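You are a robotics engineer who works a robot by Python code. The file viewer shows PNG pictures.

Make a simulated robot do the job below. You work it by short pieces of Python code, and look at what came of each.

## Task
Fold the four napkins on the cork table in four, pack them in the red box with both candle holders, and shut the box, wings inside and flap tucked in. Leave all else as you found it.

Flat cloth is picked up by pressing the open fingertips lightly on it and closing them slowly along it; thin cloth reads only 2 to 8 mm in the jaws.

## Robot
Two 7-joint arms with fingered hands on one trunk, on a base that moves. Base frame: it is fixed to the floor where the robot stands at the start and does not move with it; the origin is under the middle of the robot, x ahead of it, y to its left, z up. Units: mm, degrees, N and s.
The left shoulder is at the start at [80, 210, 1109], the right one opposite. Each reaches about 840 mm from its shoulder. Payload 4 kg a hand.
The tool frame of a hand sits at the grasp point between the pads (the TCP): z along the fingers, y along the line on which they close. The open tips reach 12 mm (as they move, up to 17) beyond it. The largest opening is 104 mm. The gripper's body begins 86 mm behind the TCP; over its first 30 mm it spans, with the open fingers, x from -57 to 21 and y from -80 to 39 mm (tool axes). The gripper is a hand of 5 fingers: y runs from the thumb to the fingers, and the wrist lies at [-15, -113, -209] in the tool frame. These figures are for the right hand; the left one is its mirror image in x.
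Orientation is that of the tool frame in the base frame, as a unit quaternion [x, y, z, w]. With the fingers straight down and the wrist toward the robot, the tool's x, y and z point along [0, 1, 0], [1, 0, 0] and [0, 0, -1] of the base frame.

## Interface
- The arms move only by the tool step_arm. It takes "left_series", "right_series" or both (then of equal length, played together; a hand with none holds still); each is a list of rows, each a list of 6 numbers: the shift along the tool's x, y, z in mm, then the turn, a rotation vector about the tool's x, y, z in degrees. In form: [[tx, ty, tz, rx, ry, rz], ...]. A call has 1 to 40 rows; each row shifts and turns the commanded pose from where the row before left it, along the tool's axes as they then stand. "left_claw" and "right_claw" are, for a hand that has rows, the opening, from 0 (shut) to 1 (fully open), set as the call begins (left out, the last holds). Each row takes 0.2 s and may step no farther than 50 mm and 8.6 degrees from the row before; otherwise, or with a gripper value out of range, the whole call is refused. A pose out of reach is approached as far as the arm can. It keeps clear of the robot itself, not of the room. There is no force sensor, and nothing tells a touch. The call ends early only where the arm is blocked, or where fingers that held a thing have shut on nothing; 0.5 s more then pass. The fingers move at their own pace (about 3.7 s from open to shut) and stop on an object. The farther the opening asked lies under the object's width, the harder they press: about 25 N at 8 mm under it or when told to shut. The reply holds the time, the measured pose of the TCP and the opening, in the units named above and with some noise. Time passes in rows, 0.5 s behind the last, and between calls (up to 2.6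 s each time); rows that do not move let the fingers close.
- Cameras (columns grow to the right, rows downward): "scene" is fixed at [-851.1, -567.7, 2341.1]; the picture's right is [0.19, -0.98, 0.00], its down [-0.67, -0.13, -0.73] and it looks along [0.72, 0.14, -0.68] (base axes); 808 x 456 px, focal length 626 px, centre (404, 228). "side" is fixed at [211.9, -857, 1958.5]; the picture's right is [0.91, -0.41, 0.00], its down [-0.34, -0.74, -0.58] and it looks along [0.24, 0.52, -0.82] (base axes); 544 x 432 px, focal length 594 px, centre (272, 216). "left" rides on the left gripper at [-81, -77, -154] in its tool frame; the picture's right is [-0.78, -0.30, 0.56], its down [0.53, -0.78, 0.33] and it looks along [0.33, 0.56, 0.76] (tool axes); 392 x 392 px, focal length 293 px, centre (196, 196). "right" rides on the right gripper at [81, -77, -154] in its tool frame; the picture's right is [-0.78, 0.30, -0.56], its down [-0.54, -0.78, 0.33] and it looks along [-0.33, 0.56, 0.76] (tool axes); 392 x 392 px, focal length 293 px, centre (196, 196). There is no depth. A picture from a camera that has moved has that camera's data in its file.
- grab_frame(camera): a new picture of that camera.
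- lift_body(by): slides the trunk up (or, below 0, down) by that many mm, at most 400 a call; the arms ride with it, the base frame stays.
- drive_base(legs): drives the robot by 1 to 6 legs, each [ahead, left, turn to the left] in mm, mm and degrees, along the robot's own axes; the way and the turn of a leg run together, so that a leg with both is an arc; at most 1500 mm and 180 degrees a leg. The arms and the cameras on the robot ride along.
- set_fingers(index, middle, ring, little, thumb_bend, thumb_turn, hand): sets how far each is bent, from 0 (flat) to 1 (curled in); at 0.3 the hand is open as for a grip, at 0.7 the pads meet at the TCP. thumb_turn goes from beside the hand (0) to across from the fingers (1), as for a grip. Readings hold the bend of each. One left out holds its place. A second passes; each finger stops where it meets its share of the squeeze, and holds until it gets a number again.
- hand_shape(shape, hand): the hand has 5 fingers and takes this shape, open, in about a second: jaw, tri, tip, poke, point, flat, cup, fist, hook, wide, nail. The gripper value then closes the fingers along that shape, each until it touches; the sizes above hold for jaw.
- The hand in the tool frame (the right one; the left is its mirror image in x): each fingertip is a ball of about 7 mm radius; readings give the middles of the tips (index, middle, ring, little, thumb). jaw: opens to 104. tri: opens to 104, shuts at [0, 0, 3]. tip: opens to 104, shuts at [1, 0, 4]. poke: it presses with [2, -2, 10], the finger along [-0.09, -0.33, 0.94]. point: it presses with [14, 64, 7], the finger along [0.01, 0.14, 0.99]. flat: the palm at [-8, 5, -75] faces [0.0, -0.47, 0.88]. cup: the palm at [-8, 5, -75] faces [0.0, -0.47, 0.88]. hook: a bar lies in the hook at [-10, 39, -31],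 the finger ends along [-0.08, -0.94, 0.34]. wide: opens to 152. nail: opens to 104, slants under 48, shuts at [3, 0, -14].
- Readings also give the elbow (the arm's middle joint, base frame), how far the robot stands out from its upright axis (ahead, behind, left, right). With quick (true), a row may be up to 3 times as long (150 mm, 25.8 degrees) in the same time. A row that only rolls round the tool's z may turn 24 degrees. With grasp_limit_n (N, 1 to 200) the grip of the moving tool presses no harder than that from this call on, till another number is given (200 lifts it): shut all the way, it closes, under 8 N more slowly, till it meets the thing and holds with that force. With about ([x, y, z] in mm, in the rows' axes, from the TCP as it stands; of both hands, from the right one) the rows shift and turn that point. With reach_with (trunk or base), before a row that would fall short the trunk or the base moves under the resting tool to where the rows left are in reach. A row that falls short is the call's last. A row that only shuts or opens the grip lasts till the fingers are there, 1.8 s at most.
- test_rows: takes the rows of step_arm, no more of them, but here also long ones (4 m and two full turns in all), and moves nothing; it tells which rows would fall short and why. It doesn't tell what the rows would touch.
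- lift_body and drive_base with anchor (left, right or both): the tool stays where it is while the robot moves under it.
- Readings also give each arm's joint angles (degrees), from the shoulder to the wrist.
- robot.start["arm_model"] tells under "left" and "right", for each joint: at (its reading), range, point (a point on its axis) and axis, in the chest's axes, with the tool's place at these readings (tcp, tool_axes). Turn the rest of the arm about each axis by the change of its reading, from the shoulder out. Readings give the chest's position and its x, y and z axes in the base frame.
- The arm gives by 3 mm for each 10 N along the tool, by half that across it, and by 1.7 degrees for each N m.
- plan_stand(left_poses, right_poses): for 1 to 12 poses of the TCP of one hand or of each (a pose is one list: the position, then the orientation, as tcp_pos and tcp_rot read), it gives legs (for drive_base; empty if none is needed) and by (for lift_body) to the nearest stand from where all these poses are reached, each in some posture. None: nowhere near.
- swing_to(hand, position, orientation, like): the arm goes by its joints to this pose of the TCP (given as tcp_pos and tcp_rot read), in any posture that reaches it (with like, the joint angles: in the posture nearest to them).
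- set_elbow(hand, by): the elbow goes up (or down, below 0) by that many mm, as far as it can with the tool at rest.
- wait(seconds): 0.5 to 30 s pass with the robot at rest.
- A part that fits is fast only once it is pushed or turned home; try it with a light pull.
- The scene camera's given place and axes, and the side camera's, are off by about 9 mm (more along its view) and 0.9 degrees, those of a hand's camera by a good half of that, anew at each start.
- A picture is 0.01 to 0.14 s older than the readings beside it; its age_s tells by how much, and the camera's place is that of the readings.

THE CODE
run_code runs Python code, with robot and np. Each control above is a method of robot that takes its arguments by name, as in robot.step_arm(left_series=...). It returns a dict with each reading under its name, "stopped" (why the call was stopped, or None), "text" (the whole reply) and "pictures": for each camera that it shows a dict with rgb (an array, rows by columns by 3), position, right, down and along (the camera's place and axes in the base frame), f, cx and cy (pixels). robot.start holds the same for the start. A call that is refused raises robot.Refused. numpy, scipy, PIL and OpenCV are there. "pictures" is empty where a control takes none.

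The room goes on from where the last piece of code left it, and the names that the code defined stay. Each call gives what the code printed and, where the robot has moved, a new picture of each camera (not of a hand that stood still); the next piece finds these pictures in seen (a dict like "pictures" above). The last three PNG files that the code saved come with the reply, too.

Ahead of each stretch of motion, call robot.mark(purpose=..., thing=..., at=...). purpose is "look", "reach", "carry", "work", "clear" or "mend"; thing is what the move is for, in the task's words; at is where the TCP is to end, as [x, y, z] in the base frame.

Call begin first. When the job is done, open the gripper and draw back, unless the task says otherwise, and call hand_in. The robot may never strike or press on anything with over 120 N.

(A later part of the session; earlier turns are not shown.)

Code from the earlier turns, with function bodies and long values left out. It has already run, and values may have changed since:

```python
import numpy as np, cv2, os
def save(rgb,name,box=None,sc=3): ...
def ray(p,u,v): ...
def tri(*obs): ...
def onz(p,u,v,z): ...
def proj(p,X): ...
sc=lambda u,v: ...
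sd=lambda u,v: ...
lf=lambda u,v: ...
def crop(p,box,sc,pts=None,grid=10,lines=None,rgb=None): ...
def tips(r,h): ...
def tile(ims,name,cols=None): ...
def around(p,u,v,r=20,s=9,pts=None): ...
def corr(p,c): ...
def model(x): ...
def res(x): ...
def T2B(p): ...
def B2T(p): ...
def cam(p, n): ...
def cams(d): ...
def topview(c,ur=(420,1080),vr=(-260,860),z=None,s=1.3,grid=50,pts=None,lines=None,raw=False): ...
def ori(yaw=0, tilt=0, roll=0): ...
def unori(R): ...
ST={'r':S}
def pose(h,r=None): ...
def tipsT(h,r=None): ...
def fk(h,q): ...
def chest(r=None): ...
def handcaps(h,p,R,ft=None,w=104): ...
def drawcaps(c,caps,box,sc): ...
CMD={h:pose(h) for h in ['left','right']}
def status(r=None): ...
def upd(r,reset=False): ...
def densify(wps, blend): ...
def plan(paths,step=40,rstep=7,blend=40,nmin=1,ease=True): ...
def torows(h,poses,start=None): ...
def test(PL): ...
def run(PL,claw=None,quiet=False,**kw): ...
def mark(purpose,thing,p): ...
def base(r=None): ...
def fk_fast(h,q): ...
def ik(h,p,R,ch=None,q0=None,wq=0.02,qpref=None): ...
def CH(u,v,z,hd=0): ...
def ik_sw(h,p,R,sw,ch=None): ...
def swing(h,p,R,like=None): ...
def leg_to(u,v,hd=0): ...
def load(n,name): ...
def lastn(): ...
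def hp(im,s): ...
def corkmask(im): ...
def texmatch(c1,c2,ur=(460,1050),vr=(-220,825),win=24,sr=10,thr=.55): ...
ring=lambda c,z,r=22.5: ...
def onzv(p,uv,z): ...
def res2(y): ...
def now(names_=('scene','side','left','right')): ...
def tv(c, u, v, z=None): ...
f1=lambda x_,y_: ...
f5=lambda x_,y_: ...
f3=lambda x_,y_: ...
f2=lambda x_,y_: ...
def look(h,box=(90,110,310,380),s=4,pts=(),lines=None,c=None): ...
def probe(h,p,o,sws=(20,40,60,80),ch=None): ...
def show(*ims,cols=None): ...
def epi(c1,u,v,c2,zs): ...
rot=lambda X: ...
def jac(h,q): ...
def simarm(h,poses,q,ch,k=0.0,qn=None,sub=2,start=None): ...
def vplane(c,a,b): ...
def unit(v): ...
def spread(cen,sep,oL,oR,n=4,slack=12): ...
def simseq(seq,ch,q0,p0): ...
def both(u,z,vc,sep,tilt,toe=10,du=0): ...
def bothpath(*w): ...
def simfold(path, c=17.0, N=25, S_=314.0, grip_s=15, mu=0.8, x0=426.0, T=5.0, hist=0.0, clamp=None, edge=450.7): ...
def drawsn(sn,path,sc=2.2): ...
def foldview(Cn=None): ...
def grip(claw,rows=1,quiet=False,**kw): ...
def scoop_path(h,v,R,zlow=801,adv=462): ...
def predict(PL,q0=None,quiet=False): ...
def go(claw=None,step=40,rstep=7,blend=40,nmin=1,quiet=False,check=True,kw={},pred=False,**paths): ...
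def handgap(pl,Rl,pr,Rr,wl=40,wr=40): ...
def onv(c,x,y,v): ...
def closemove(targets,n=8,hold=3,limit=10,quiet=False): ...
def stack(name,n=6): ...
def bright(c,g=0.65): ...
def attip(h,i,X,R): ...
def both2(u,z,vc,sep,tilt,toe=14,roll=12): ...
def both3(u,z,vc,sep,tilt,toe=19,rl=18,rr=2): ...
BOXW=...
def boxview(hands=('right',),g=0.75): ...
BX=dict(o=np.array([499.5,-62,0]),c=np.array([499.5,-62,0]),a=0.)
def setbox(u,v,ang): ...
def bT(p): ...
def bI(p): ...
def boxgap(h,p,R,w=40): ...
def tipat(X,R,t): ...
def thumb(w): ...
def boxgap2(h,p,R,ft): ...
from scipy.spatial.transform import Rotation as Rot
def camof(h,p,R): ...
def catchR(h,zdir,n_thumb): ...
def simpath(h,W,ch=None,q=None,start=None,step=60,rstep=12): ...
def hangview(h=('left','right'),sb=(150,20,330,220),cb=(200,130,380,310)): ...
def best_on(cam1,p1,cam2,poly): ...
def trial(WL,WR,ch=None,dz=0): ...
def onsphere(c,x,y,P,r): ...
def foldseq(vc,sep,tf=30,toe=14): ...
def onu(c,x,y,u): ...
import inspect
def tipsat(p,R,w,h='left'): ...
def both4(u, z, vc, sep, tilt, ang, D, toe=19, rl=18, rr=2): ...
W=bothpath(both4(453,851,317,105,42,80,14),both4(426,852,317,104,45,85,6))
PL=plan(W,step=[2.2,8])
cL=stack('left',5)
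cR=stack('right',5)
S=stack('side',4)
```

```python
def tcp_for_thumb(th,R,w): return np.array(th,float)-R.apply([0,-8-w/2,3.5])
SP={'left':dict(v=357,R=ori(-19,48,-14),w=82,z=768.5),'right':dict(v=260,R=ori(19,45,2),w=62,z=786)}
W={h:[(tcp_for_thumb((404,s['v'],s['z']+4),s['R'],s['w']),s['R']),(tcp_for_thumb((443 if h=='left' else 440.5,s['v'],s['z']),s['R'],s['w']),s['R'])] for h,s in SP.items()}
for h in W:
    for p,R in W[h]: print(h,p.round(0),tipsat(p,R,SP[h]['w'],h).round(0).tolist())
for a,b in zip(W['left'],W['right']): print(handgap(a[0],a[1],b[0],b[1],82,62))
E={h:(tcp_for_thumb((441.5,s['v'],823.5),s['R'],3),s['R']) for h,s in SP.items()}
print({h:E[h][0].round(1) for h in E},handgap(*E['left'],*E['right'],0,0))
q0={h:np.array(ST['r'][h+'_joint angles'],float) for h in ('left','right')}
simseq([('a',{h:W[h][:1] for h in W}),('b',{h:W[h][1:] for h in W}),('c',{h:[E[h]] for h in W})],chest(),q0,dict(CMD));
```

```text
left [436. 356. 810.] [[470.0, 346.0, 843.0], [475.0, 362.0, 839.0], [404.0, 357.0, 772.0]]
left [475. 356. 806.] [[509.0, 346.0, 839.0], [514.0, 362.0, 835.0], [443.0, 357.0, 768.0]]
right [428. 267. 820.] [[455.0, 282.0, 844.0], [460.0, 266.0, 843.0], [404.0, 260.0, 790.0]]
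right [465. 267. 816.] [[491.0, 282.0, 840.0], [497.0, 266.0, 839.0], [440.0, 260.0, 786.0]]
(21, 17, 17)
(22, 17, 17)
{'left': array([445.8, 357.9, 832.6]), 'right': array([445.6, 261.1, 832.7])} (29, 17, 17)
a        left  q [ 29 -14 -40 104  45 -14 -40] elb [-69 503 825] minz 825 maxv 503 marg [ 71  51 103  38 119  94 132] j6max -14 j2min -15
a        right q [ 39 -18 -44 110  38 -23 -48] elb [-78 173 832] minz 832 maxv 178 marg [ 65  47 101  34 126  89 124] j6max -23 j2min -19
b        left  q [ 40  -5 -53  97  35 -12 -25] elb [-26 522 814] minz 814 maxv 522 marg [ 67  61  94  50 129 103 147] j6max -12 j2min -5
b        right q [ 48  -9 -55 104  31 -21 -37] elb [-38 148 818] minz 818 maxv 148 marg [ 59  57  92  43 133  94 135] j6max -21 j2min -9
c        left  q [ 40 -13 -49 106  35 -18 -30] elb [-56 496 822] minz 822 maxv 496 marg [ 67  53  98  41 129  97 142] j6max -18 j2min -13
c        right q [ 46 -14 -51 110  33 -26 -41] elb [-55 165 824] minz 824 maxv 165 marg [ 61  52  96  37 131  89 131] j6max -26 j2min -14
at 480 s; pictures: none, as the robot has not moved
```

```python
SP={'left':dict(v=357,R=ori(-19,46,-14),w=87,z=769.5),'right':dict(v=260,R=ori(19,45,2),w=62,z=786)}
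W={h:[(tcp_for_thumb((406,s['v'],s['z']+1),s['R'],s['w']),s['R']),(tcp_for_thumb((443 if h=='left' else 440.5,s['v'],s['z']),s['R'],s['w']),s['R'])] for h,s in SP.items()}
for h in W: print(h,W[h][-1][0].round(0),tipsat(*W[h][-1],SP[h]['w'],h).round(0).tolist())
mark('reach','grey napkin',W['right'][-1][0])
go(**W,claw={h:SP[h]['w']/104 for h in SP},step=[11,16],blend=10,pred=True)
cL=stack('left',4);cR=stack('right',4)
show(look('left',(130,170,392,392),3.7,c=bright(cL,.8)),look('right',(0,150,262,372),3.7,c=cR))
print(tipsT('left').round(0),tipsT('right').round(0))
```

```text
left [478. 355. 808.] [[515.0, 345.0, 841.0], [520.0, 360.0, 837.0], [443.0, 357.0, 770.0]]
right [465. 267. 816.] [[491.0, 282.0, 840.0], [497.0, 266.0, 839.0], [440.0, 260.0, 786.0]]
 pred left q [ 45  -3 -59  98  25 -15 -14] elb [-17. 527. 813.] counter gap 281 table/box gap 395 margins [ 62  51  88  34 128  89 141] max j6 -15 min j2 -15
 pred right q [ 47  -9 -55 104  31 -21 -36] elb [-38. 148. 818.] counter gap 627 table/box gap 416 margins [ 60  47  92  31 127  87 125] max j6 -21 min j2 -19
t=481.6 stopped=None base [-65. 322.] hd 0.1 chest z 1112
  left [476.8 355.6 807.5] [-19.   46.  -14.1] w 87.1 err [-0.8  0.4 -0.3] elb [-20. 523. 814.] q [ 41  -4 -54  99  28 -15 -18]
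  right [464.9 266.9 815. ] [19.2 44.9  2.3] w 60.9 err [ 0.3 -0.2 -1. ] elb [-39. 150. 819.] q [ 49 -10 -56 104  32 -22 -38]
[[514. 346. 842.]
 [519. 362. 838.]
 [522. 377. 836.]
 [515. 398. 842.]
 [442. 358. 769.]] [[491. 281. 839.]
 [497. 265. 839.]
 [500. 250. 841.]
 [497. 231. 851.]
 [441. 260. 786.]]
at 482 s; pictures: scene, right, left, side, v179.png
```

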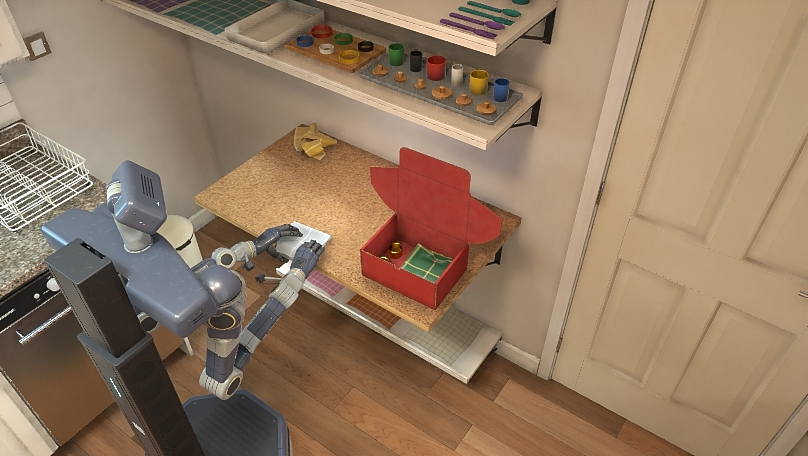

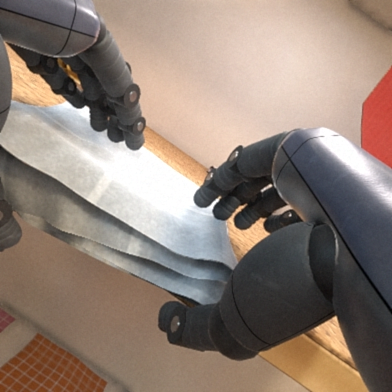

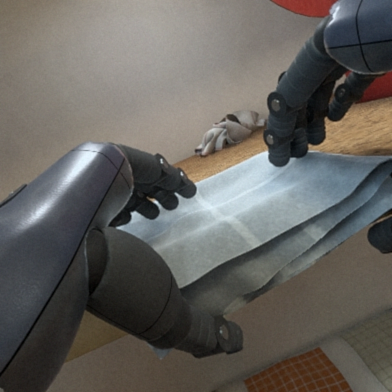

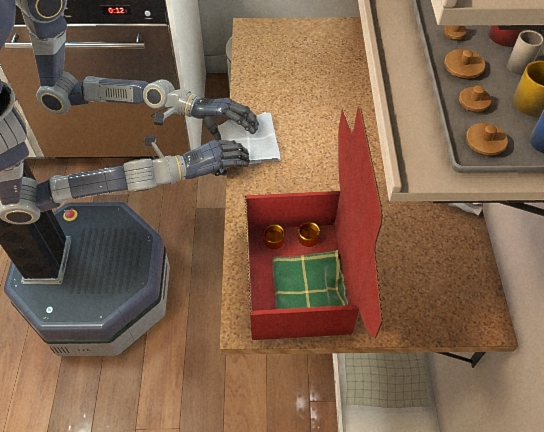

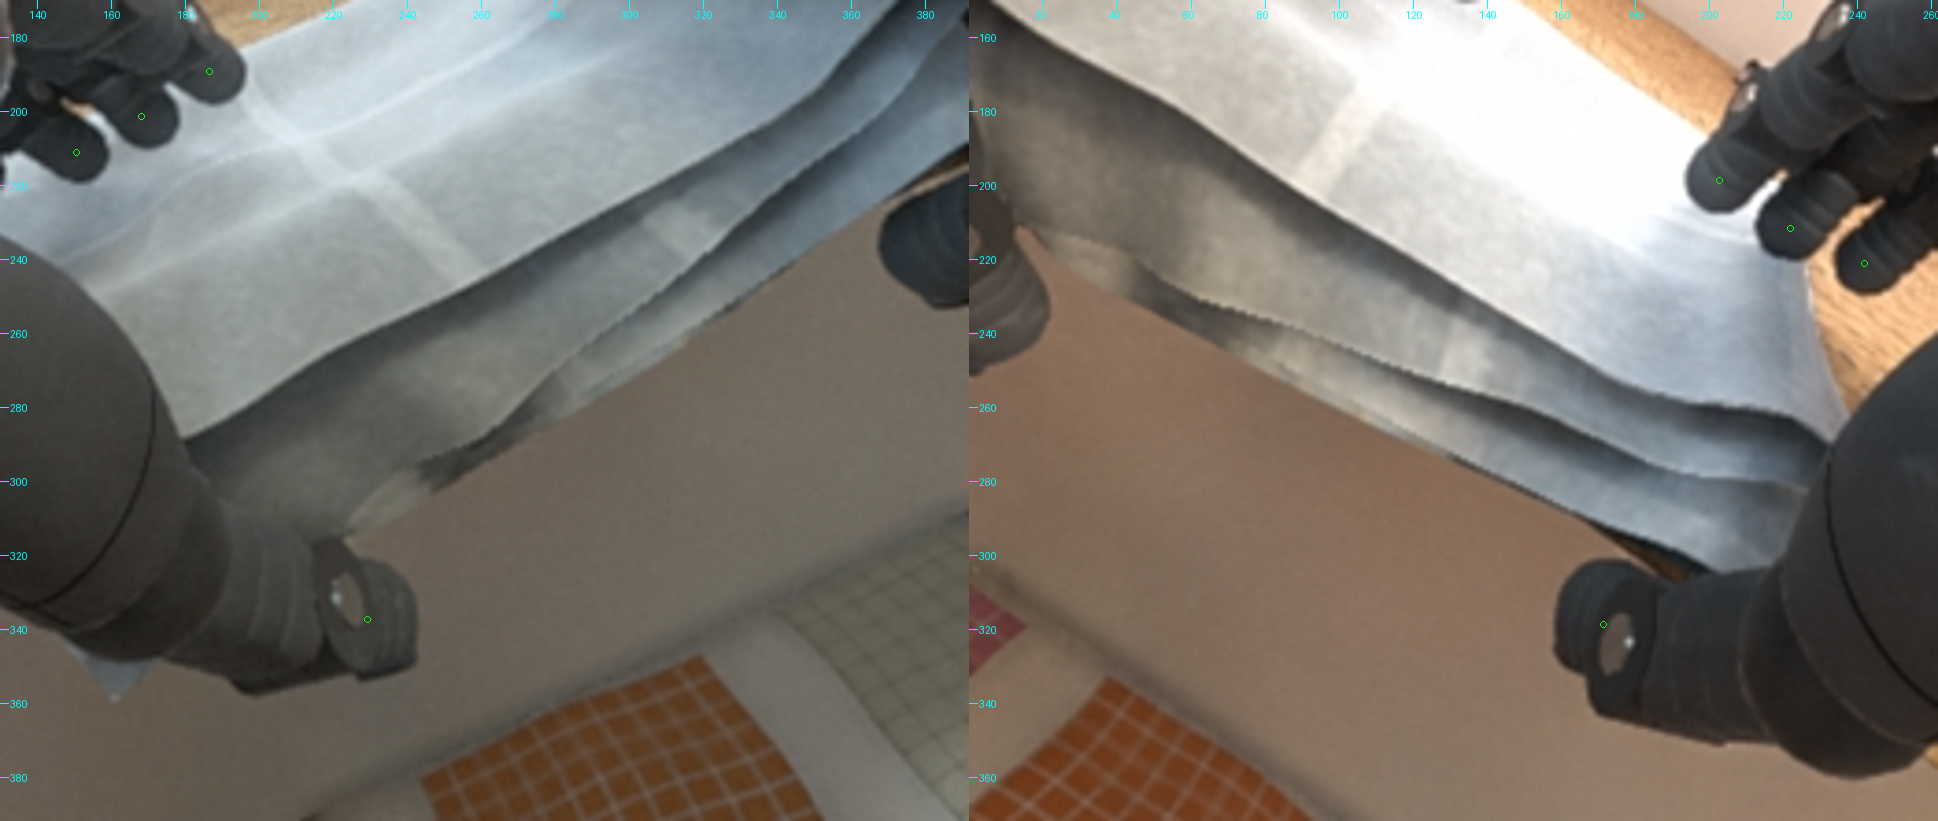

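```python
def pinchrows(SP,w0,N,uend=441.5,zend=823.5,wend=3):
    PL={}
    for h,s in SP.items():
        R=s['R'];n=(w0[h]-wend)/5.6;ps=[]
        th0=CMD[h][0]+R.apply([0,-8-w0[h]/2,3.5])
        for k in range(1,N+1):
            t=min(1,k/n);w=w0[h]+(wend-w0[h])*t
            z=th0[2]+(zend-th0[2])*t+2*np.sin(np.pi*t)
            u=np.interp(z,[th0[2],min(th0[2]+14,800),815,zend],[th0[0],440,440,s.get('uend',uend)])
            ps.append((tcp_for_thumb((u,s['v'],z),R,w),R))
        PL[h]=ps
    return PL
PL=pinchrows(SP,{'left':87,'right':61},17)
for h in PL: print(h,[tuple(p.round(0)) for p,_ in PL[h]][::2])
mark('reach','grey napkin',PL['right'][-1][0])
run(PL,{'left':0,'right':0},grasp_limit_n=10)
cL=stack('left',4);cR=stack('right',4)
show(look('left',(130,150,392,372),3.7,c=bright(cL,.8)),look('right',(0,130,262,352),3.7,c=cR))
```

```text
left [(np.float64(475.0), np.float64(355.0), np.float64(810.0)), (np.float64(469.0), np.float64(356.0), np.float64(814.0)), (np.float64(465.0), np.float64(356.0), np.float64(818.0)), (np.float64(461.0), np.float64(356.0), np.float64(821.0)), (np.float64(457.0), np.float64(357.0), np.float64(825.0)), (np.float64(453.0), np.float64(357.0), np.float64(827.0)), (np.float64(449.0), np.float64(357.0), np.float64(830.0)), (np.float64(446.0), np.float64(358.0), np.float64(832.0)), (np.float64(446.0), np.float64(358.0), np.float64(832.0))]
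right [(np.float64(462.0), np.float64(266.0), np.float64(818.0)), (np.float64(458.0), np.float64(265.0), np.float64(822.0)), (np.float64(454.0), np.float64(264.0), np.float64(826.0)), (np.float64(450.0), np.float64(263.0), np.float64(829.0)), (np.float64(447.0), np.float64(262.0), np.float64(831.0)), (np.float64(446.0), np.float64(261.0), np.float64(833.0)), (np.float64(446.0), np.float64(261.0), np.float64(833.0)), (np.float64(446.0), np.float64(261.0), np.float64(833.0)), (np.float64(446.0), np.float64(261.0), np.float64(833.0))]
t=485.4 stopped=None base [-65. 322.] hd 0.1 chest z 1112
  left [446.  358.  834.3] [-19.2  46.4 -13.9] w 0.0 err [-0.1  0.3  1.8] elb [-52. 498. 821.] q [ 38 -12 -48 108  30 -20 -24]
  right [445.9 260.8 832.2] [19.1 45.   2.3] w 0.0 err [ 0.3 -0.3 -0.5] elb [-56. 165. 825.] q [ 46 -14 -51 110  33 -26 -42]
at 485 s; pictures: scene, right, left, side, v180.png
```

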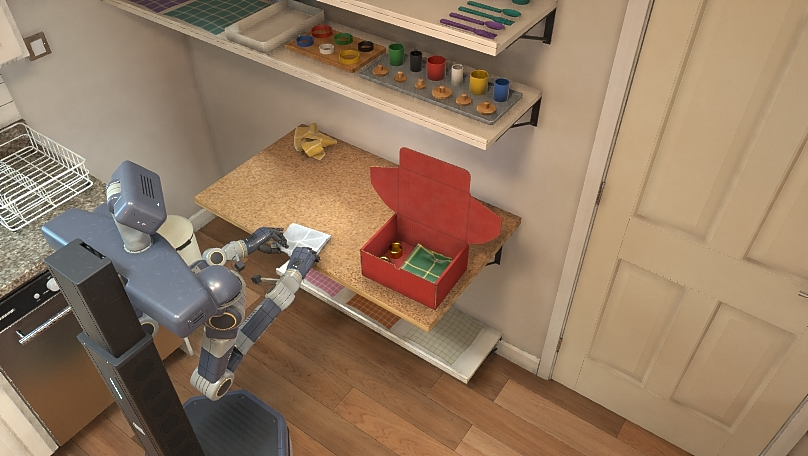

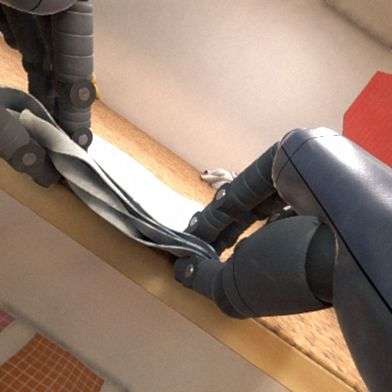

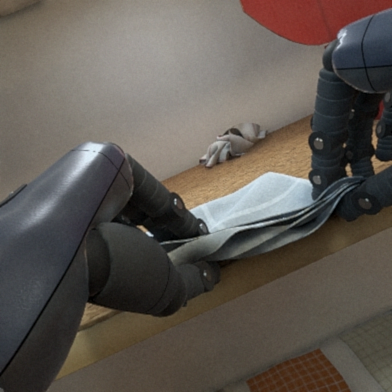

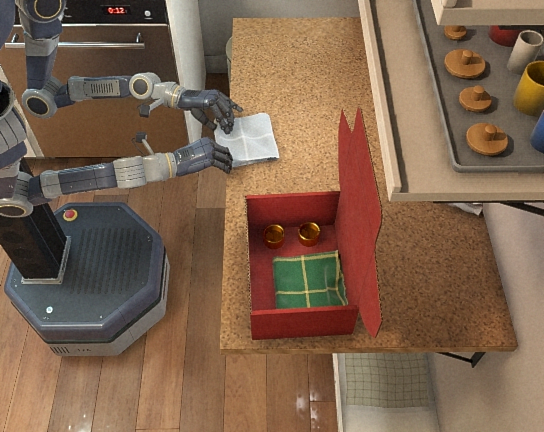

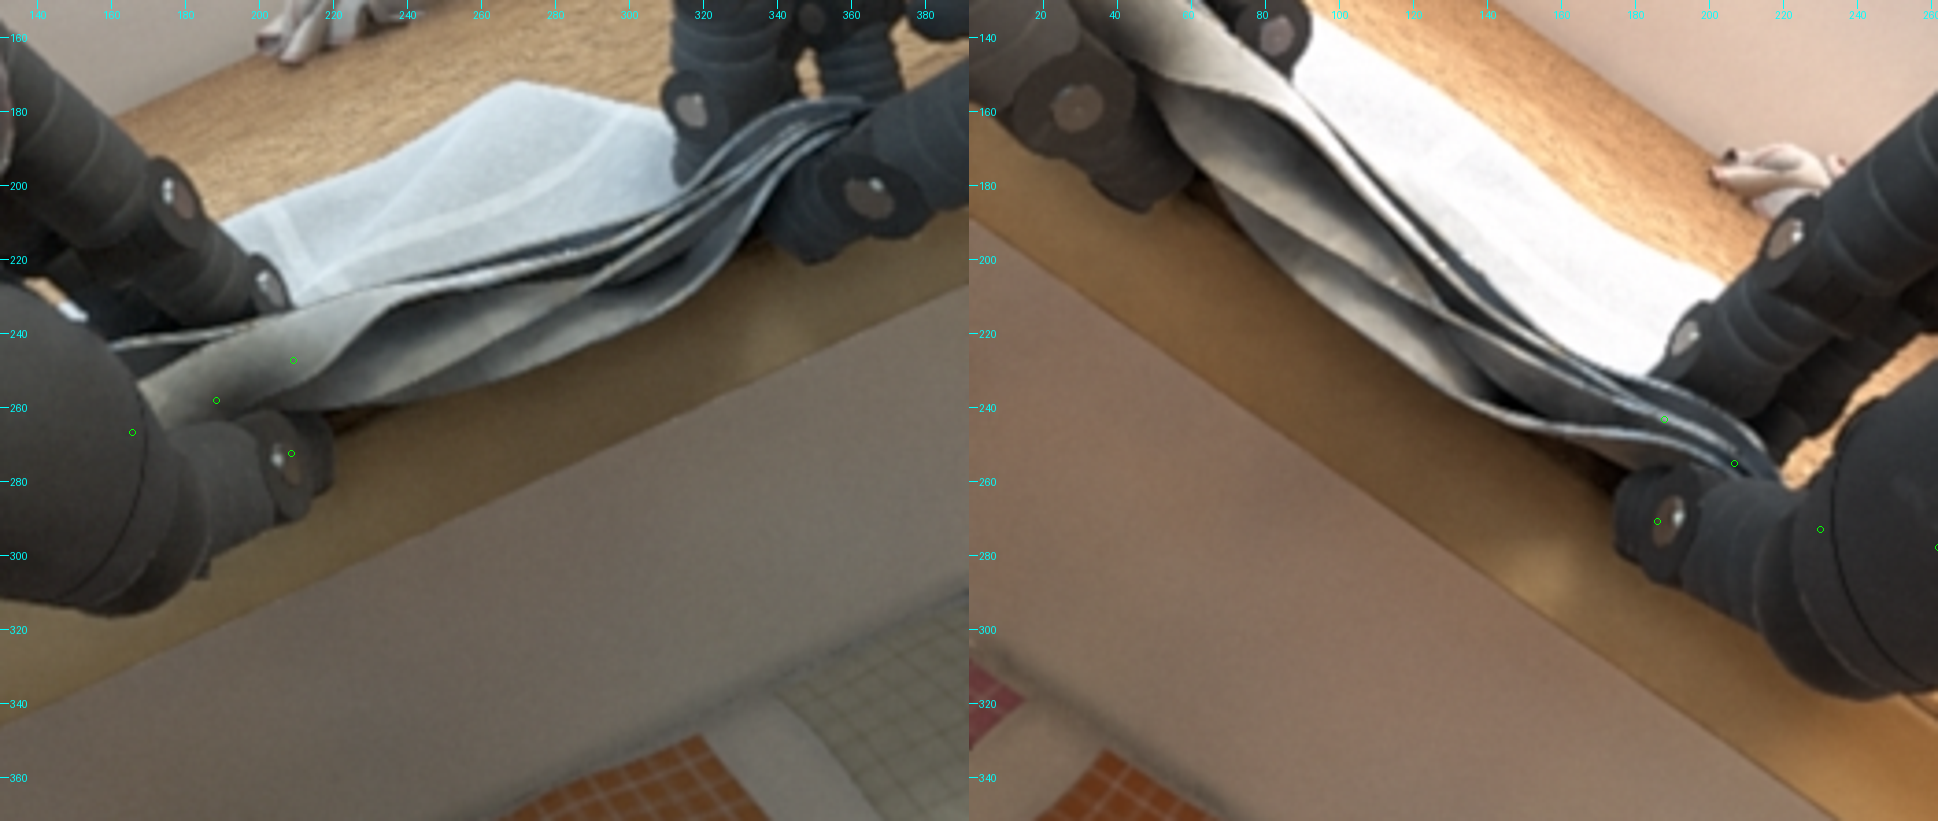

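```python
print({k:(lo.tolist(),hi.tolist()) for k,(lo,hi) in BOXW.items()},BX)
from scipy.optimize import minimize
def gapsf(h,p,R,w):
    caps=handcaps(h,bI(p),Rot.from_euler('z',-BX['a'],degrees=True)*R,w=w)
    A=np.array([c[0] for c in caps]);B=np.array([c[1] for c in caps]);r=np.array([c[2] for c in caps])
    t=np.linspace(0,1,8)[None,:,None];X=A[:,None]+(B-A)[:,None]*t;out={}
    for k,(lo,hi) in BOXW.items():
        out[k]=(np.linalg.norm(np.maximum(0,np.maximum(lo-X,X-hi)),axis=-1).min(1)-r).min()
    return out
def hgap(pl,Rl,pr,Rr,w):
    o=[]
    for h,p,R in (('left',pl,Rl),('right',pr,Rr)):
        caps=handcaps(h,np.array(p,float),R,w=w);A=np.array([c[0] for c in caps]);B=np.array([c[1] for c in caps]);r=np.array([c[2] for c in caps])
        t=np.linspace(0,1,6)[None,:,None];o.append(((A[:,None]+(B-A)[:,None]*t).reshape(-1,3),np.repeat(r,6)))
    return (np.linalg.norm(o[0][0][:,None]-o[1][0][None],axis=-1)-o[0][1][:,None]-o[1][1][None]).min()
def endpose(x,sep=97,L=128,ub=703,D=8):
    ang,vc,tl,yl,rl,tr,yr,rr=x
    d=np.array([-np.cos(np.radians(ang)),0,np.sin(np.radians(ang))])
    c=np.array([ub,vc,840.])+d*L
    Z=Rot.from_euler('z',BX['a'],degrees=True)
    return (c+Z.apply([0,sep/2,0])-d*D/2,ori(yl,tl,rl)),(c+Z.apply([0,-sep/2,0])+d*D/2,ori(yr,tr,rr))
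def cost(x,vt,mg=8):
    (pl,Rl),(pr,Rr)=endpose(x);c=x[0]*1.0+0.02*(x[1]-vt)**2
    g=list(gapsf('left',pl,Rl,22).values())+list(gapsf('right',pr,Rr,22).values())
    c+=sum(max(0,mg-a)**2 for a in g)*1.0+max(0,14-hgap(pl,Rl,pr,Rr,22))**2
    c+=0.004*(x[3]**2+x[4]**2+x[6]**2+x[7]**2)+0.01*((x[2]-30)**2+(x[5]-30)**2)
    return c
for vt in (-75,-88):
  for x0 in ([30,vt,30,-19,-14,30,19,2],[30,vt,20,-5,-25,30,15,-15]):
    r=minimize(cost,x0,args=(vt,),method='Powell',options=dict(xtol=0.3,ftol=1e-3));(pl,Rl),(pr,Rr)=endpose(r.x)
    print(vt,r.x.round(0),round(r.fun,1),pl.round(0),pr.round(0),{k:round(v) for k,v in gapsf('left',pl,Rl,22).items()},{k:round(v) for k,v in gapsf('right',pr,Rr,22).items()},round(hgap(pl,Rl,pr,Rr,22)))
```

```text
Traceback (most recent call last):
  File "code258", line 1, in <module>
    print({k:(lo.tolist(),hi.tolist()) for k,(lo,hi) in BOXW.items()},BX)
              ^^^^^^^^^
AttributeError: 'tuple' object has no attribute 'tolist'
at 485 s; pictures: none, as the robot has not moved
```

```python
print(BOXW,BX)
from scipy.optimize import minimize
def gapsf(h,p,R,w):
    caps=handcaps(h,bI(p),Rot.from_euler('z',-BX['a'],degrees=True)*R,w=w)
    A=np.array([c[0] for c in caps]);B=np.array([c[1] for c in caps]);r=np.array([c[2] for c in caps])
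    t=np.linspace(0,1,8)[None,:,None];X=A[:,None]+(B-A)[:,None]*t;out={}
    for k,(lo,hi) in BOXW.items():
        out[k]=(np.linalg.norm(np.maximum(0,np.maximum(np.array(lo)-X,X-np.array(hi))),axis=-1).min(1)-r).min()
    return out
def hgap(pl,Rl,pr,Rr,w):
    o=[]
    for h,p,R in (('left',pl,Rl),('right',pr,Rr)):
        caps=handcaps(h,np.array(p,float),R,w=w);A=np.array([c[0] for c in caps]);B=np.array([c[1] for c in caps]);r=np.array([c[2] for c in caps])
        t=np.linspace(0,1,6)[None,:,None];o.append(((A[:,None]+(B-A)[:,None]*t).reshape(-1,3),np.repeat(r,6)))
    return (np.linalg.norm(o[0][0][:,None]-o[1][0][None],axis=-1)-o[0][1][:,None]-o[1][1][None]).min()
def endpose(x,sep=97,L=128,ub=703,D=8):
    ang,vc,tl,yl,rl,tr,yr,rr=x
    d=np.array([-np.cos(np.radians(ang)),0,np.sin(np.radians(ang))])
    c=np.array([ub,vc,840.])+d*L
    Z=Rot.from_euler('z',BX['a'],degrees=True)
    return (c+Z.apply([0,sep/2,0])-d*D/2,ori(yl,tl,rl)),(c+Z.apply([0,-sep/2,0])+d*D/2,ori(yr,tr,rr))
def cost(x,vt,mg=8):
    (pl,Rl),(pr,Rr)=endpose(x);c=x[0]*1.0+0.02*(x[1]-vt)**2
    g=list(gapsf('left',pl,Rl,22).values())+list(gapsf('right',pr,Rr,22).values())
    c+=sum(max(0,mg-a)**2 for a in g)*1.0+max(0,14-hgap(pl,Rl,pr,Rr,22))**2
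    c+=0.004*(x[3]**2+x[4]**2+x[6]**2+x[7]**2)+0.01*((x[2]-30)**2+(x[5]-30)**2)
    return c
for vt in (-75,-88):
  for x0 in ([30,vt,30,-19,-14,30,19,2],[30,vt,20,-5,-25,30,15,-15]):
    r=minimize(cost,x0,args=(vt,),method='Powell',options=dict(xtol=0.3,ftol=1e-3));(pl,Rl),(pr,Rr)=endpose(r.x)
    print(vt,r.x.round(0),round(r.fun,1),pl.round(0),pr.round(0),{k:round(v) for k,v in gapsf('left',pl,Rl,22).items()},{k:round(v) for k,v in gapsf('right',pr,Rr,22).items()},round(hgap(pl,Rl,pr,Rr,22)))
```

```text
{'front': ((499.5, -201, 819), (503, 77, 939)), 'left': ((499.5, 67, 819), (703, 77, 939)), 'right': ((499.5, -201, 819), (703, -191, 939)), 'back': ((700, -201, 819), (703, 77, 939)), 'lid': ((703, -290, 939), (725, 175, 1230)), 'floor': ((499, -201, 800), (703, 77, 822))} {'o': array([499.5, -62. ,   0. ]), 'c': array([509.5, -70.5,   0. ]), 'a': 2.7}
-75 [ 22. -73.  17. -15.  -9.  11.  15.  11.] 29.8 [586. -25. 886.] [ 583. -122.  889.] {'front': 8, 'left': 18, 'right': 152, 'back': 80, 'lid': 84, 'floor': 47} {'front': 8, 'left': 165, 'right': 8, 'back': 85, 'lid': 89, 'floor': 52} 14
-75 [ 29. -74.  13.   2.  -9.  21.  15.  -1.] 34.4 [593. -25. 901.] [ 590. -122.  905.] {'front': 20, 'left': 26, 'right': 141, 'back': 76, 'lid': 79, 'floor': 63} {'front': 8, 'left': 150, 'right': 26, 'back': 88, 'lid': 90, 'floor': 65} 14
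-88 [ 32. -87.  28. -13. -11.  26.  23.   2.] 35.1 [595. -39. 905.] [ 593. -136.  909.] {'front': 8, 'left': 34, 'right': 139, 'back': 81, 'lid': 83, 'floor': 63} {'front': 8, 'left': 177, 'right': 13, 'back': 87, 'lid': 88, 'floor': 68} 14
-88 [ 35. -87.  22.   0.  -9.  31.  12.  -3.] 37.2 [600. -39. 912.] [ 598. -136.  917.] {'front': 20, 'left': 43, 'right': 132, 'back': 77, 'lid': 79, 'floor': 72} {'front': 8, 'left': 155, 'right': 12, 'back': 87, 'lid': 91, 'floor': 74} 14
at 485 s; pictures: none, as the robot has not moved
```

```python
def cost2(x,vt): return cost(x,vt)+0.3*(x[1]-vt)**2
r=minimize(cost2,[30,-84,25,-14,-10,22,20,4],args=(-84,),method='Powell',options=dict(xtol=0.2,ftol=1e-4));XE=r.x
(pl,Rl),(pr,Rr)=endpose(XE);print(XE.round(0),pl.round(0),pr.round(0),{k:round(v) for k,v in gapsf('left',pl,Rl,22).items()},{k:round(v) for k,v in gapsf('right',pr,Rr,22).items()},round(hgap(pl,Rl,pr,Rr,22)))
def b5(u,z,vc,tilt,ang,sep=97,D=9,tl=(-16,-12),tr=(20,3)):
    d=np.array([np.sin(np.radians(ang)),0,-np.cos(np.radians(ang))])*D/2
    return (np.array([u,vc+sep/2,z])+d,ori(tl[0],tilt,tl[1])),(np.array([u,vc-sep/2,z])-d,ori(tr[0],tilt,tr[1]))
vc=309.5
Wl=bothpath(b5(462,878,vc,43,65,D=3),b5(505,945,vc,38,30,D=7),b5(530,1020,vc,34,0))
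q0={h:np.array(ST['r'][h+'_joint angles'],float) for h in ('left','right')}
q1,P1=simseq([('lift',Wl)],chest(),q0,dict(CMD))
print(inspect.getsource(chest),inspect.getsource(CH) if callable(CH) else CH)
```

```text
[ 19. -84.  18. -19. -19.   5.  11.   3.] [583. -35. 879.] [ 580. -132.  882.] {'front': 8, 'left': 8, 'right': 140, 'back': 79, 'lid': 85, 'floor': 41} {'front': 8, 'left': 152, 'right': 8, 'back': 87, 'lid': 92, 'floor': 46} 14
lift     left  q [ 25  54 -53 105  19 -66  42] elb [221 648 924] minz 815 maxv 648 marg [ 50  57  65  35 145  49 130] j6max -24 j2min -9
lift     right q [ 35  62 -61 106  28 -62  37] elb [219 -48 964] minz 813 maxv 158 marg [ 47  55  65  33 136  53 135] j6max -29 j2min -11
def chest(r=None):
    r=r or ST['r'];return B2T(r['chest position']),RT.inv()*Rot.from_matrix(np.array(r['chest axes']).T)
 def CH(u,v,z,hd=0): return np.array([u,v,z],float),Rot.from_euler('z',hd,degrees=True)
at 485 s; pictures: none, as the robot has not moved
```

```python
mark('carry','grey napkin',(530,vc,1020))
go(**Wl,step=[18,26,28],pred=True)
Cn=hangview(h=('left','right'),sb=(190,30,330,170),cb=(240,160,380,270))
```

```text
pred left q [ 27  56 -56 105  20 -65  45] elb [223. 659. 934.] counter gap 150 table/box gap 182 margins [ 49  55  65  35 141  50 127] max j6 -22 min j2 -11
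 pred right q [ 30  55 -52 106  26 -66  29] elb [216. -17. 932.] counter gap 644 table/box gap 162 margins [ 49  53  74  33 134  49 134] max j6 -27 min j2 -13
t=488.1 stopped=None base [-65. 322.] hd 0.1 chest z 1112
  left [ 529.7  357.6 1015.1] [-16.   34.1 -11.8] w 0.0 err [-0.3 -0.4 -0.4] elb [221. 651. 925.] q [ 26  54 -54 106  19 -66  43]
  right [ 531.3  260.5 1024.1] [20.  33.8  3.2] w 0.0 err [ 1.3 -0.5 -0.4] elb [217. -12. 926.] q [ 28  54 -50 106  25 -67  28]
at 489 s; pictures: scene, right, left, side, v181.png
```

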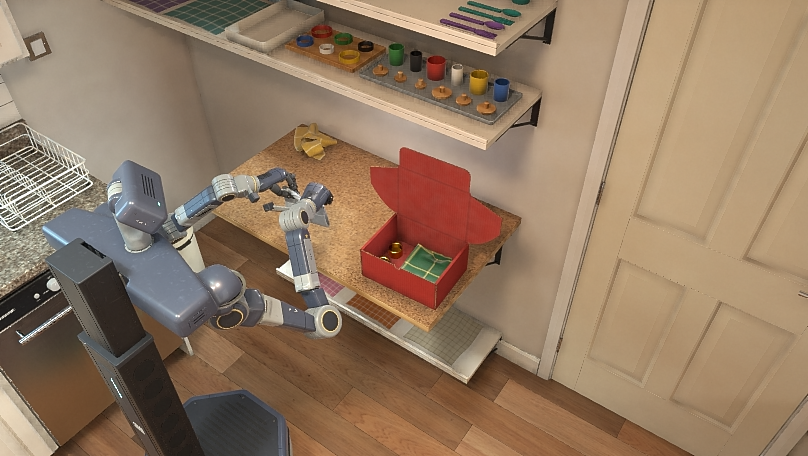

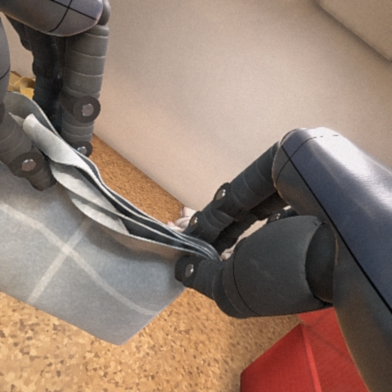

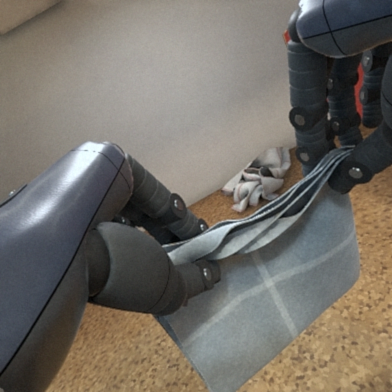

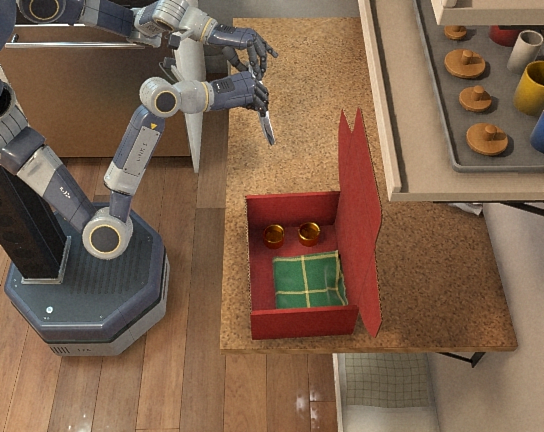

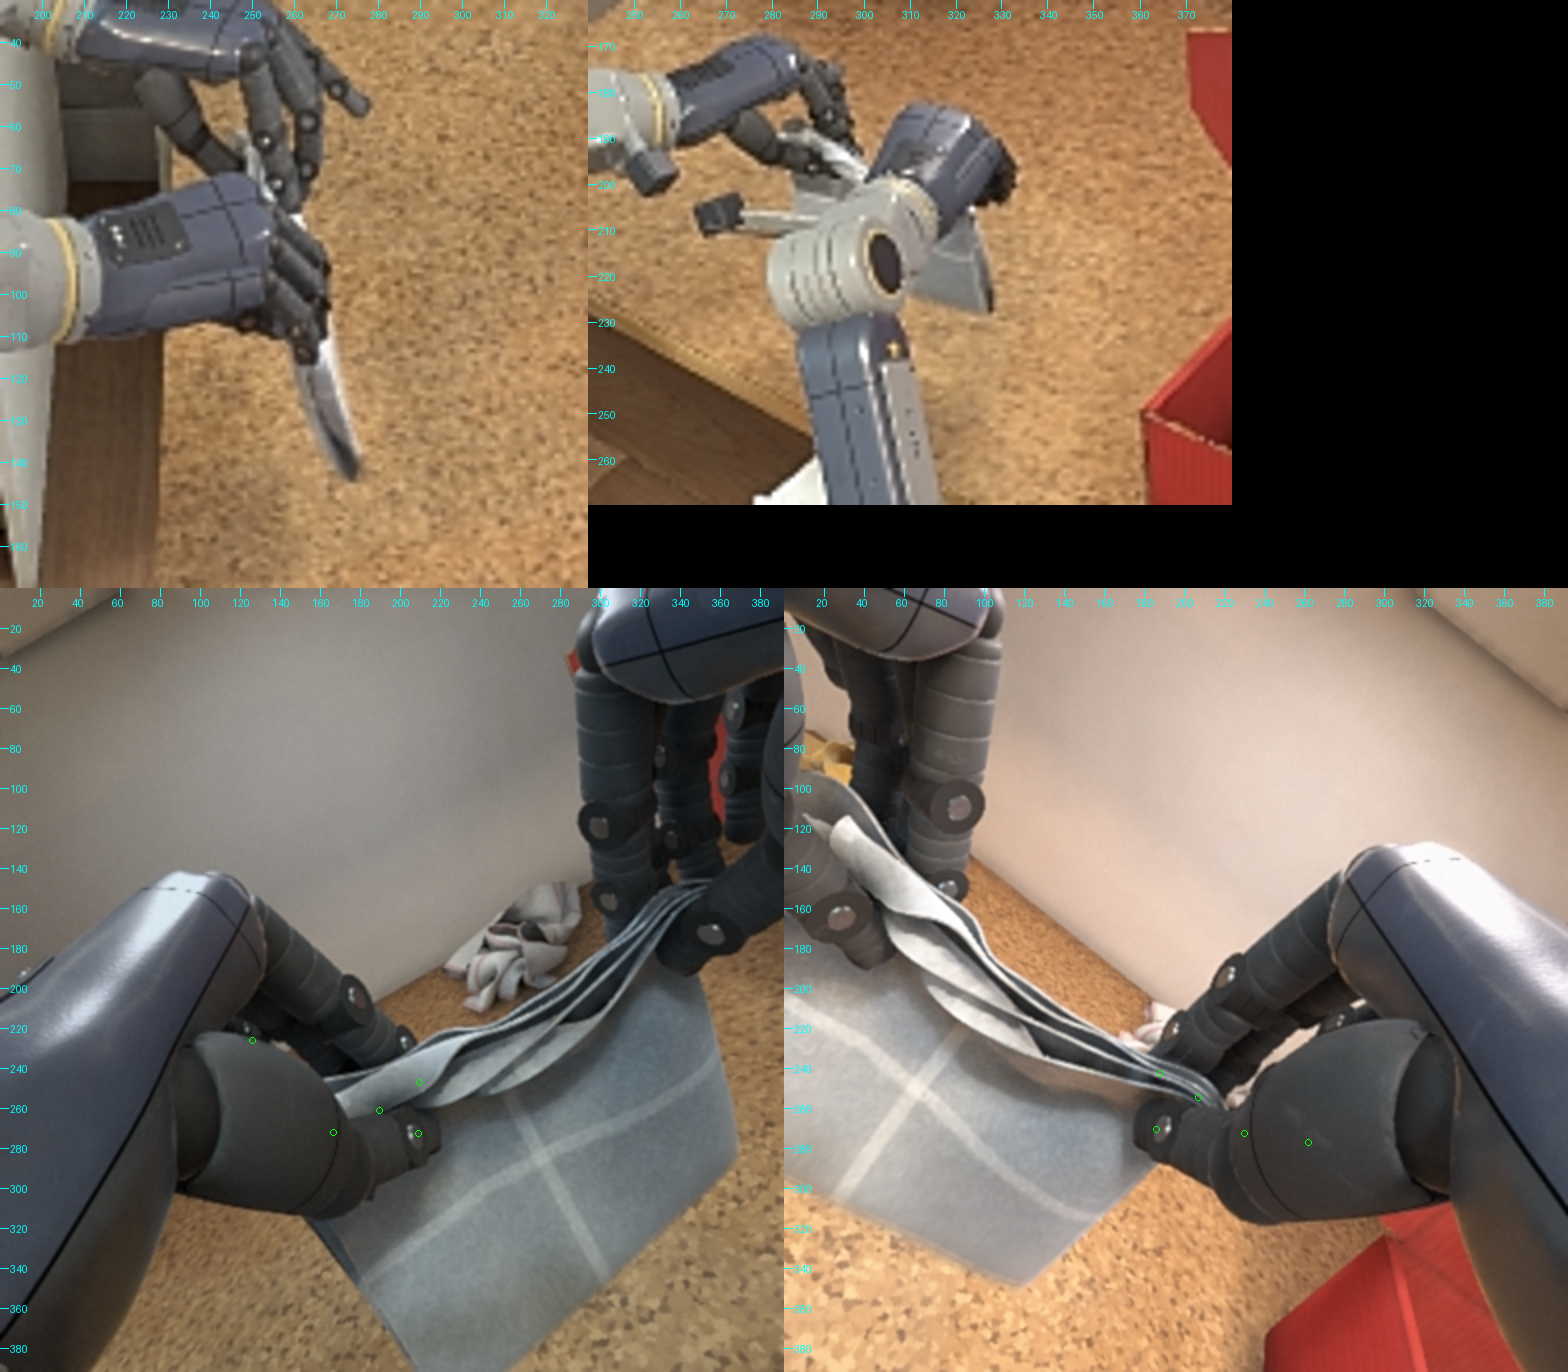

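```python
BR,e=tri((Cn['left'],369,281),(Cn['right'],120,349),(Cn['side'],273,143));print('BR',BR,e)
BM,e=tri((Cn['left'],304,348),(Cn['right'],27,307));print('BM',BM,e)
X1,e=tri((Cn['left'],269,281),(Cn['right'],63,254));print('cross',X1,e)
for h in ('left','right'):
    p,R=pose(h);print(h,p.round(0),R.inv().apply(tipsT(h)-p).round(0).tolist(),ST['r'][h+'_bend'])
print(np.linalg.norm(BR-pose('right')[0]))
```

```text
BR [558.2 251.  894. ] [7.7, 1.0, 7.8]
BM [521.4 326.4 907.2] [3.8, 3.8]
cross [528.7 325.7 965.3] [1.8, 1.8]
left [ 530.  358. 1015.] [[-7.0, 1.0, 4.0], [11.0, 1.0, 5.0], [27.0, -0.0, -0.0], [43.0, 43.0, -13.0], [-0.0, -13.0, 5.0]] [0.7, 0.71, 0.72, 0.44, 0.69, 1.0]
right [ 531.  261. 1024.] [[5.0, 4.0, 4.0], [-10.0, 4.0, 5.0], [-27.0, -0.0, -0.0], [-43.0, 2.0, -12.0], [-0.0, -11.0, 4.0]] [0.7, 0.7, 0.72, 0.72, 0.7, 1.0]
133.19913866488588
at 489 s; pictures: none, as the robot has not moved
```

```python
FT={h:pose(h)[1].inv().apply(tipsT(h)-pose(h)[0]) for h in ('left','right')}
def gapsft(h,p,R,ft):
    caps=handcaps(h,bI(p),Rot.from_euler('z',-BX['a'],degrees=True)*R,ft=ft)
    A=np.array([c[0] for c in caps]);B=np.array([c[1] for c in caps]);r=np.array([c[2] for c in caps])
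    t=np.linspace(0,1,8)[None,:,None];X=A[:,None]+(B-A)[:,None]*t;out={}
    for k,(lo,hi) in BOXW.items():
        out[k]=round((np.linalg.norm(np.maximum(0,np.maximum(np.array(lo)-X,X-np.array(hi))),axis=-1).min(1)-r).min())
    return out
def cost3(x,vt): return cost(x,vt,mg=13)+0.3*(x[1]-vt)**2
r=minimize(cost3,XE,args=(-83,),method='Powell',options=dict(xtol=0.2,ftol=1e-4));XE2=r.x;print(XE2.round(0))
def b6(u,z,vc,ang,oL,oR,sep=97,D=9):
    d=np.array([np.sin(np.radians(ang)),0,-np.cos(np.radians(ang))])*D/2;s=Rot.from_euler('z',BX['a'],degrees=True).apply([0,sep/2,0])
    return (np.array([u,vc,z])+s+d,ori(*oL)),(np.array([u,vc,z])-s-d,ori(*oR))
Wb=[b6(620,1095,-81,0,(-16,36,-12),(20,34,3)),b6(672,1030,-79,0,(-16,42,-12),(20,36,3)),b6(676,964,-79,0,(-16,42,-12),(20,36,3)),b6(650,945,-80,30,(-16,36,-13),(19,30,3)),b6(615,917,-82,50,(-17,28,-15),(16,20,3)),endpose(XE2)]
for a,b in Wb: print(a[0].round(0),b[0].round(0),gapsft('left',*a,FT['left']),gapsft('right',*b,FT['right']),round(hgap(*a,*b,0)))
q0={h:np.array(ST['r'][h+'_joint angles'],float) for h in ('left','right')}
c0=chest()[0]
for du,dz in ((0,85),(40,85)):
    sh=np.array([du,-394,dz]);print(du,dz)
    simseq([('in',bothpath(*Wb[:3])),('lay',bothpath(*Wb[3:]))],(c0+sh,chest()[1]),q0,{h:(CMD[h][0]+sh,CMD[h][1]) for h in ('left','right')})
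```

```text
[ 23. -83.  18. -21. -16.   7.  14.   2.]
[ 618.  -33. 1090.] [ 622. -129. 1100.] {'front': 160, 'left': 154, 'right': 205, 'back': 160, 'lid': 44, 'floor': 248} {'front': 170, 'left': 237, 'right': 154, 'back': 170, 'lid': 69, 'floor': 258} 21
[ 670.  -31. 1026.] [ 674. -127. 1034.] {'front': 115, 'left': 100, 'right': 168, 'back': 79, 'lid': -5, 'floor': 183} {'front': 140, 'left': 202, 'right': 93, 'back': 87, 'lid': 19, 'floor': 193} 22
[674. -31. 960.] [ 678. -127.  968.] {'front': 51, 'left': 49, 'right': 146, 'back': 22, 'lid': -8, 'floor': 117} {'front': 80, 'left': 181, 'right': 36, 'back': 30, 'lid': 15, 'floor': 127} 22
[650. -32. 941.] [ 650. -128.  949.] {'front': 44, 'left': 45, 'right': 145, 'back': 23, 'lid': 11, 'floor': 99} {'front': 70, 'left': 179, 'right': 21, 'back': 47, 'lid': 39, 'floor': 108} 19
[616. -34. 914.] [ 614. -130.  920.] {'front': 32, 'left': 31, 'right': 145, 'back': 37, 'lid': 41, 'floor': 73} {'front': 37, 'left': 171, 'right': 13, 'back': 70, 'lid': 69, 'floor': 81} 14
[587. -34. 889.] [ 584. -131.  892.] {'front': 13, 'left': 18, 'right': 145, 'back': 61, 'lid': 73, 'floor': 50} {'front': 13, 'left': 160, 'right': 12, 'back': 88, 'lid': 91, 'floor': 55} 14
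0 85
in       left  q [ 16  47 -51  65   4 -21  43] elb [213 213 980] minz 980 maxv 256 marg [ 82  66  94  45 143  52 129] j6max -21 j2min 47
in       right q [ 18  52 -51  64  26 -28  17] elb [ 229 -366 1003] minz 1003 maxv -366 marg [ 80  65  96  44 136  51 145] j6max -28 j2min 52
lay      left  q [ 28  52 -69  73  42 -38  26] elb [ 211  266 1004] minz 981 maxv 266 marg [ 79  72  78  65 122  77 131] j6max -24 j2min 47
lay      right q [ 17  50 -53  72  25 -62  24] elb [ 225 -361  996] minz 988 maxv -361 marg [ 87  73  94  65 139  53 148] j6max -32 j2min 48
40 85
in       left  q [ 21  41 -54  76   0 -25  44] elb [225 224 961] minz 961 maxv 256 marg [ 82  70  92  44 145  52 128] j6max -25 j2min 41
in       right q [ 23  46 -53  76  20 -33  20] elb [ 242 -375  981] minz 981 maxv -375 marg [ 80  68  94  44 138  51 145] j6max -33 j2min 46
lay      left  q [ 33  45 -70  83  35 -43  28] elb [220 272 980] minz 962 maxv 272 marg [ 74  79  77  63 129  72 129] j6max -28 j2min 41
lay      right q [ 21  45 -55  83  22 -66  26] elb [ 240 -369  977] minz 969 maxv -369 marg [ 83  79  92  63 142  49 146] j6max -37 j2min 43
at 489 s; pictures: none, as the robot has not moved
```

```python
mark('carry','grey napkin',(530,-84,1105))
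upd(robot.lift_body(by=85),True);status()
upd(robot.drive_base(legs=[leg_to(-55,-72,0)]),True);status()
Cn=boxview(('left','right'))
```

```text
t=490.1 stopped=None base [-65. 322.] hd 0.1 chest z 1197
  left [ 529.6  357.7 1099.1] [-16.   34.1 -11.9] w 0.0 err [0. 0. 0.] elb [ 220.  650. 1010.] q [ 26  54 -54 106  19 -66  43]
  right [ 531.4  260.5 1108.2] [20.  34.   3.2] w 0.0 err [0. 0. 0.] elb [ 216.  -12. 1011.] q [ 28  54 -50 106  25 -67  28]
t=493.1 stopped=None base [-56. -75.] hd 0.1 chest z 1197
  left [ 540.6  -40.3 1100.2] [-16.   34.  -11.9] w 0.0 err [0. 0. 0.] elb [ 231.  254. 1011.] q [ 26  54 -54 106  19 -66  43]
  right [ 541.8 -137.4 1109. ] [20.  34.   3.2] w 0.0 err [0. 0. 0.] elb [ 227. -409. 1011.] q [ 28  54 -50 107  25 -67  28]
at 493 s; pictures: scene, right, left, side, v182.png
```

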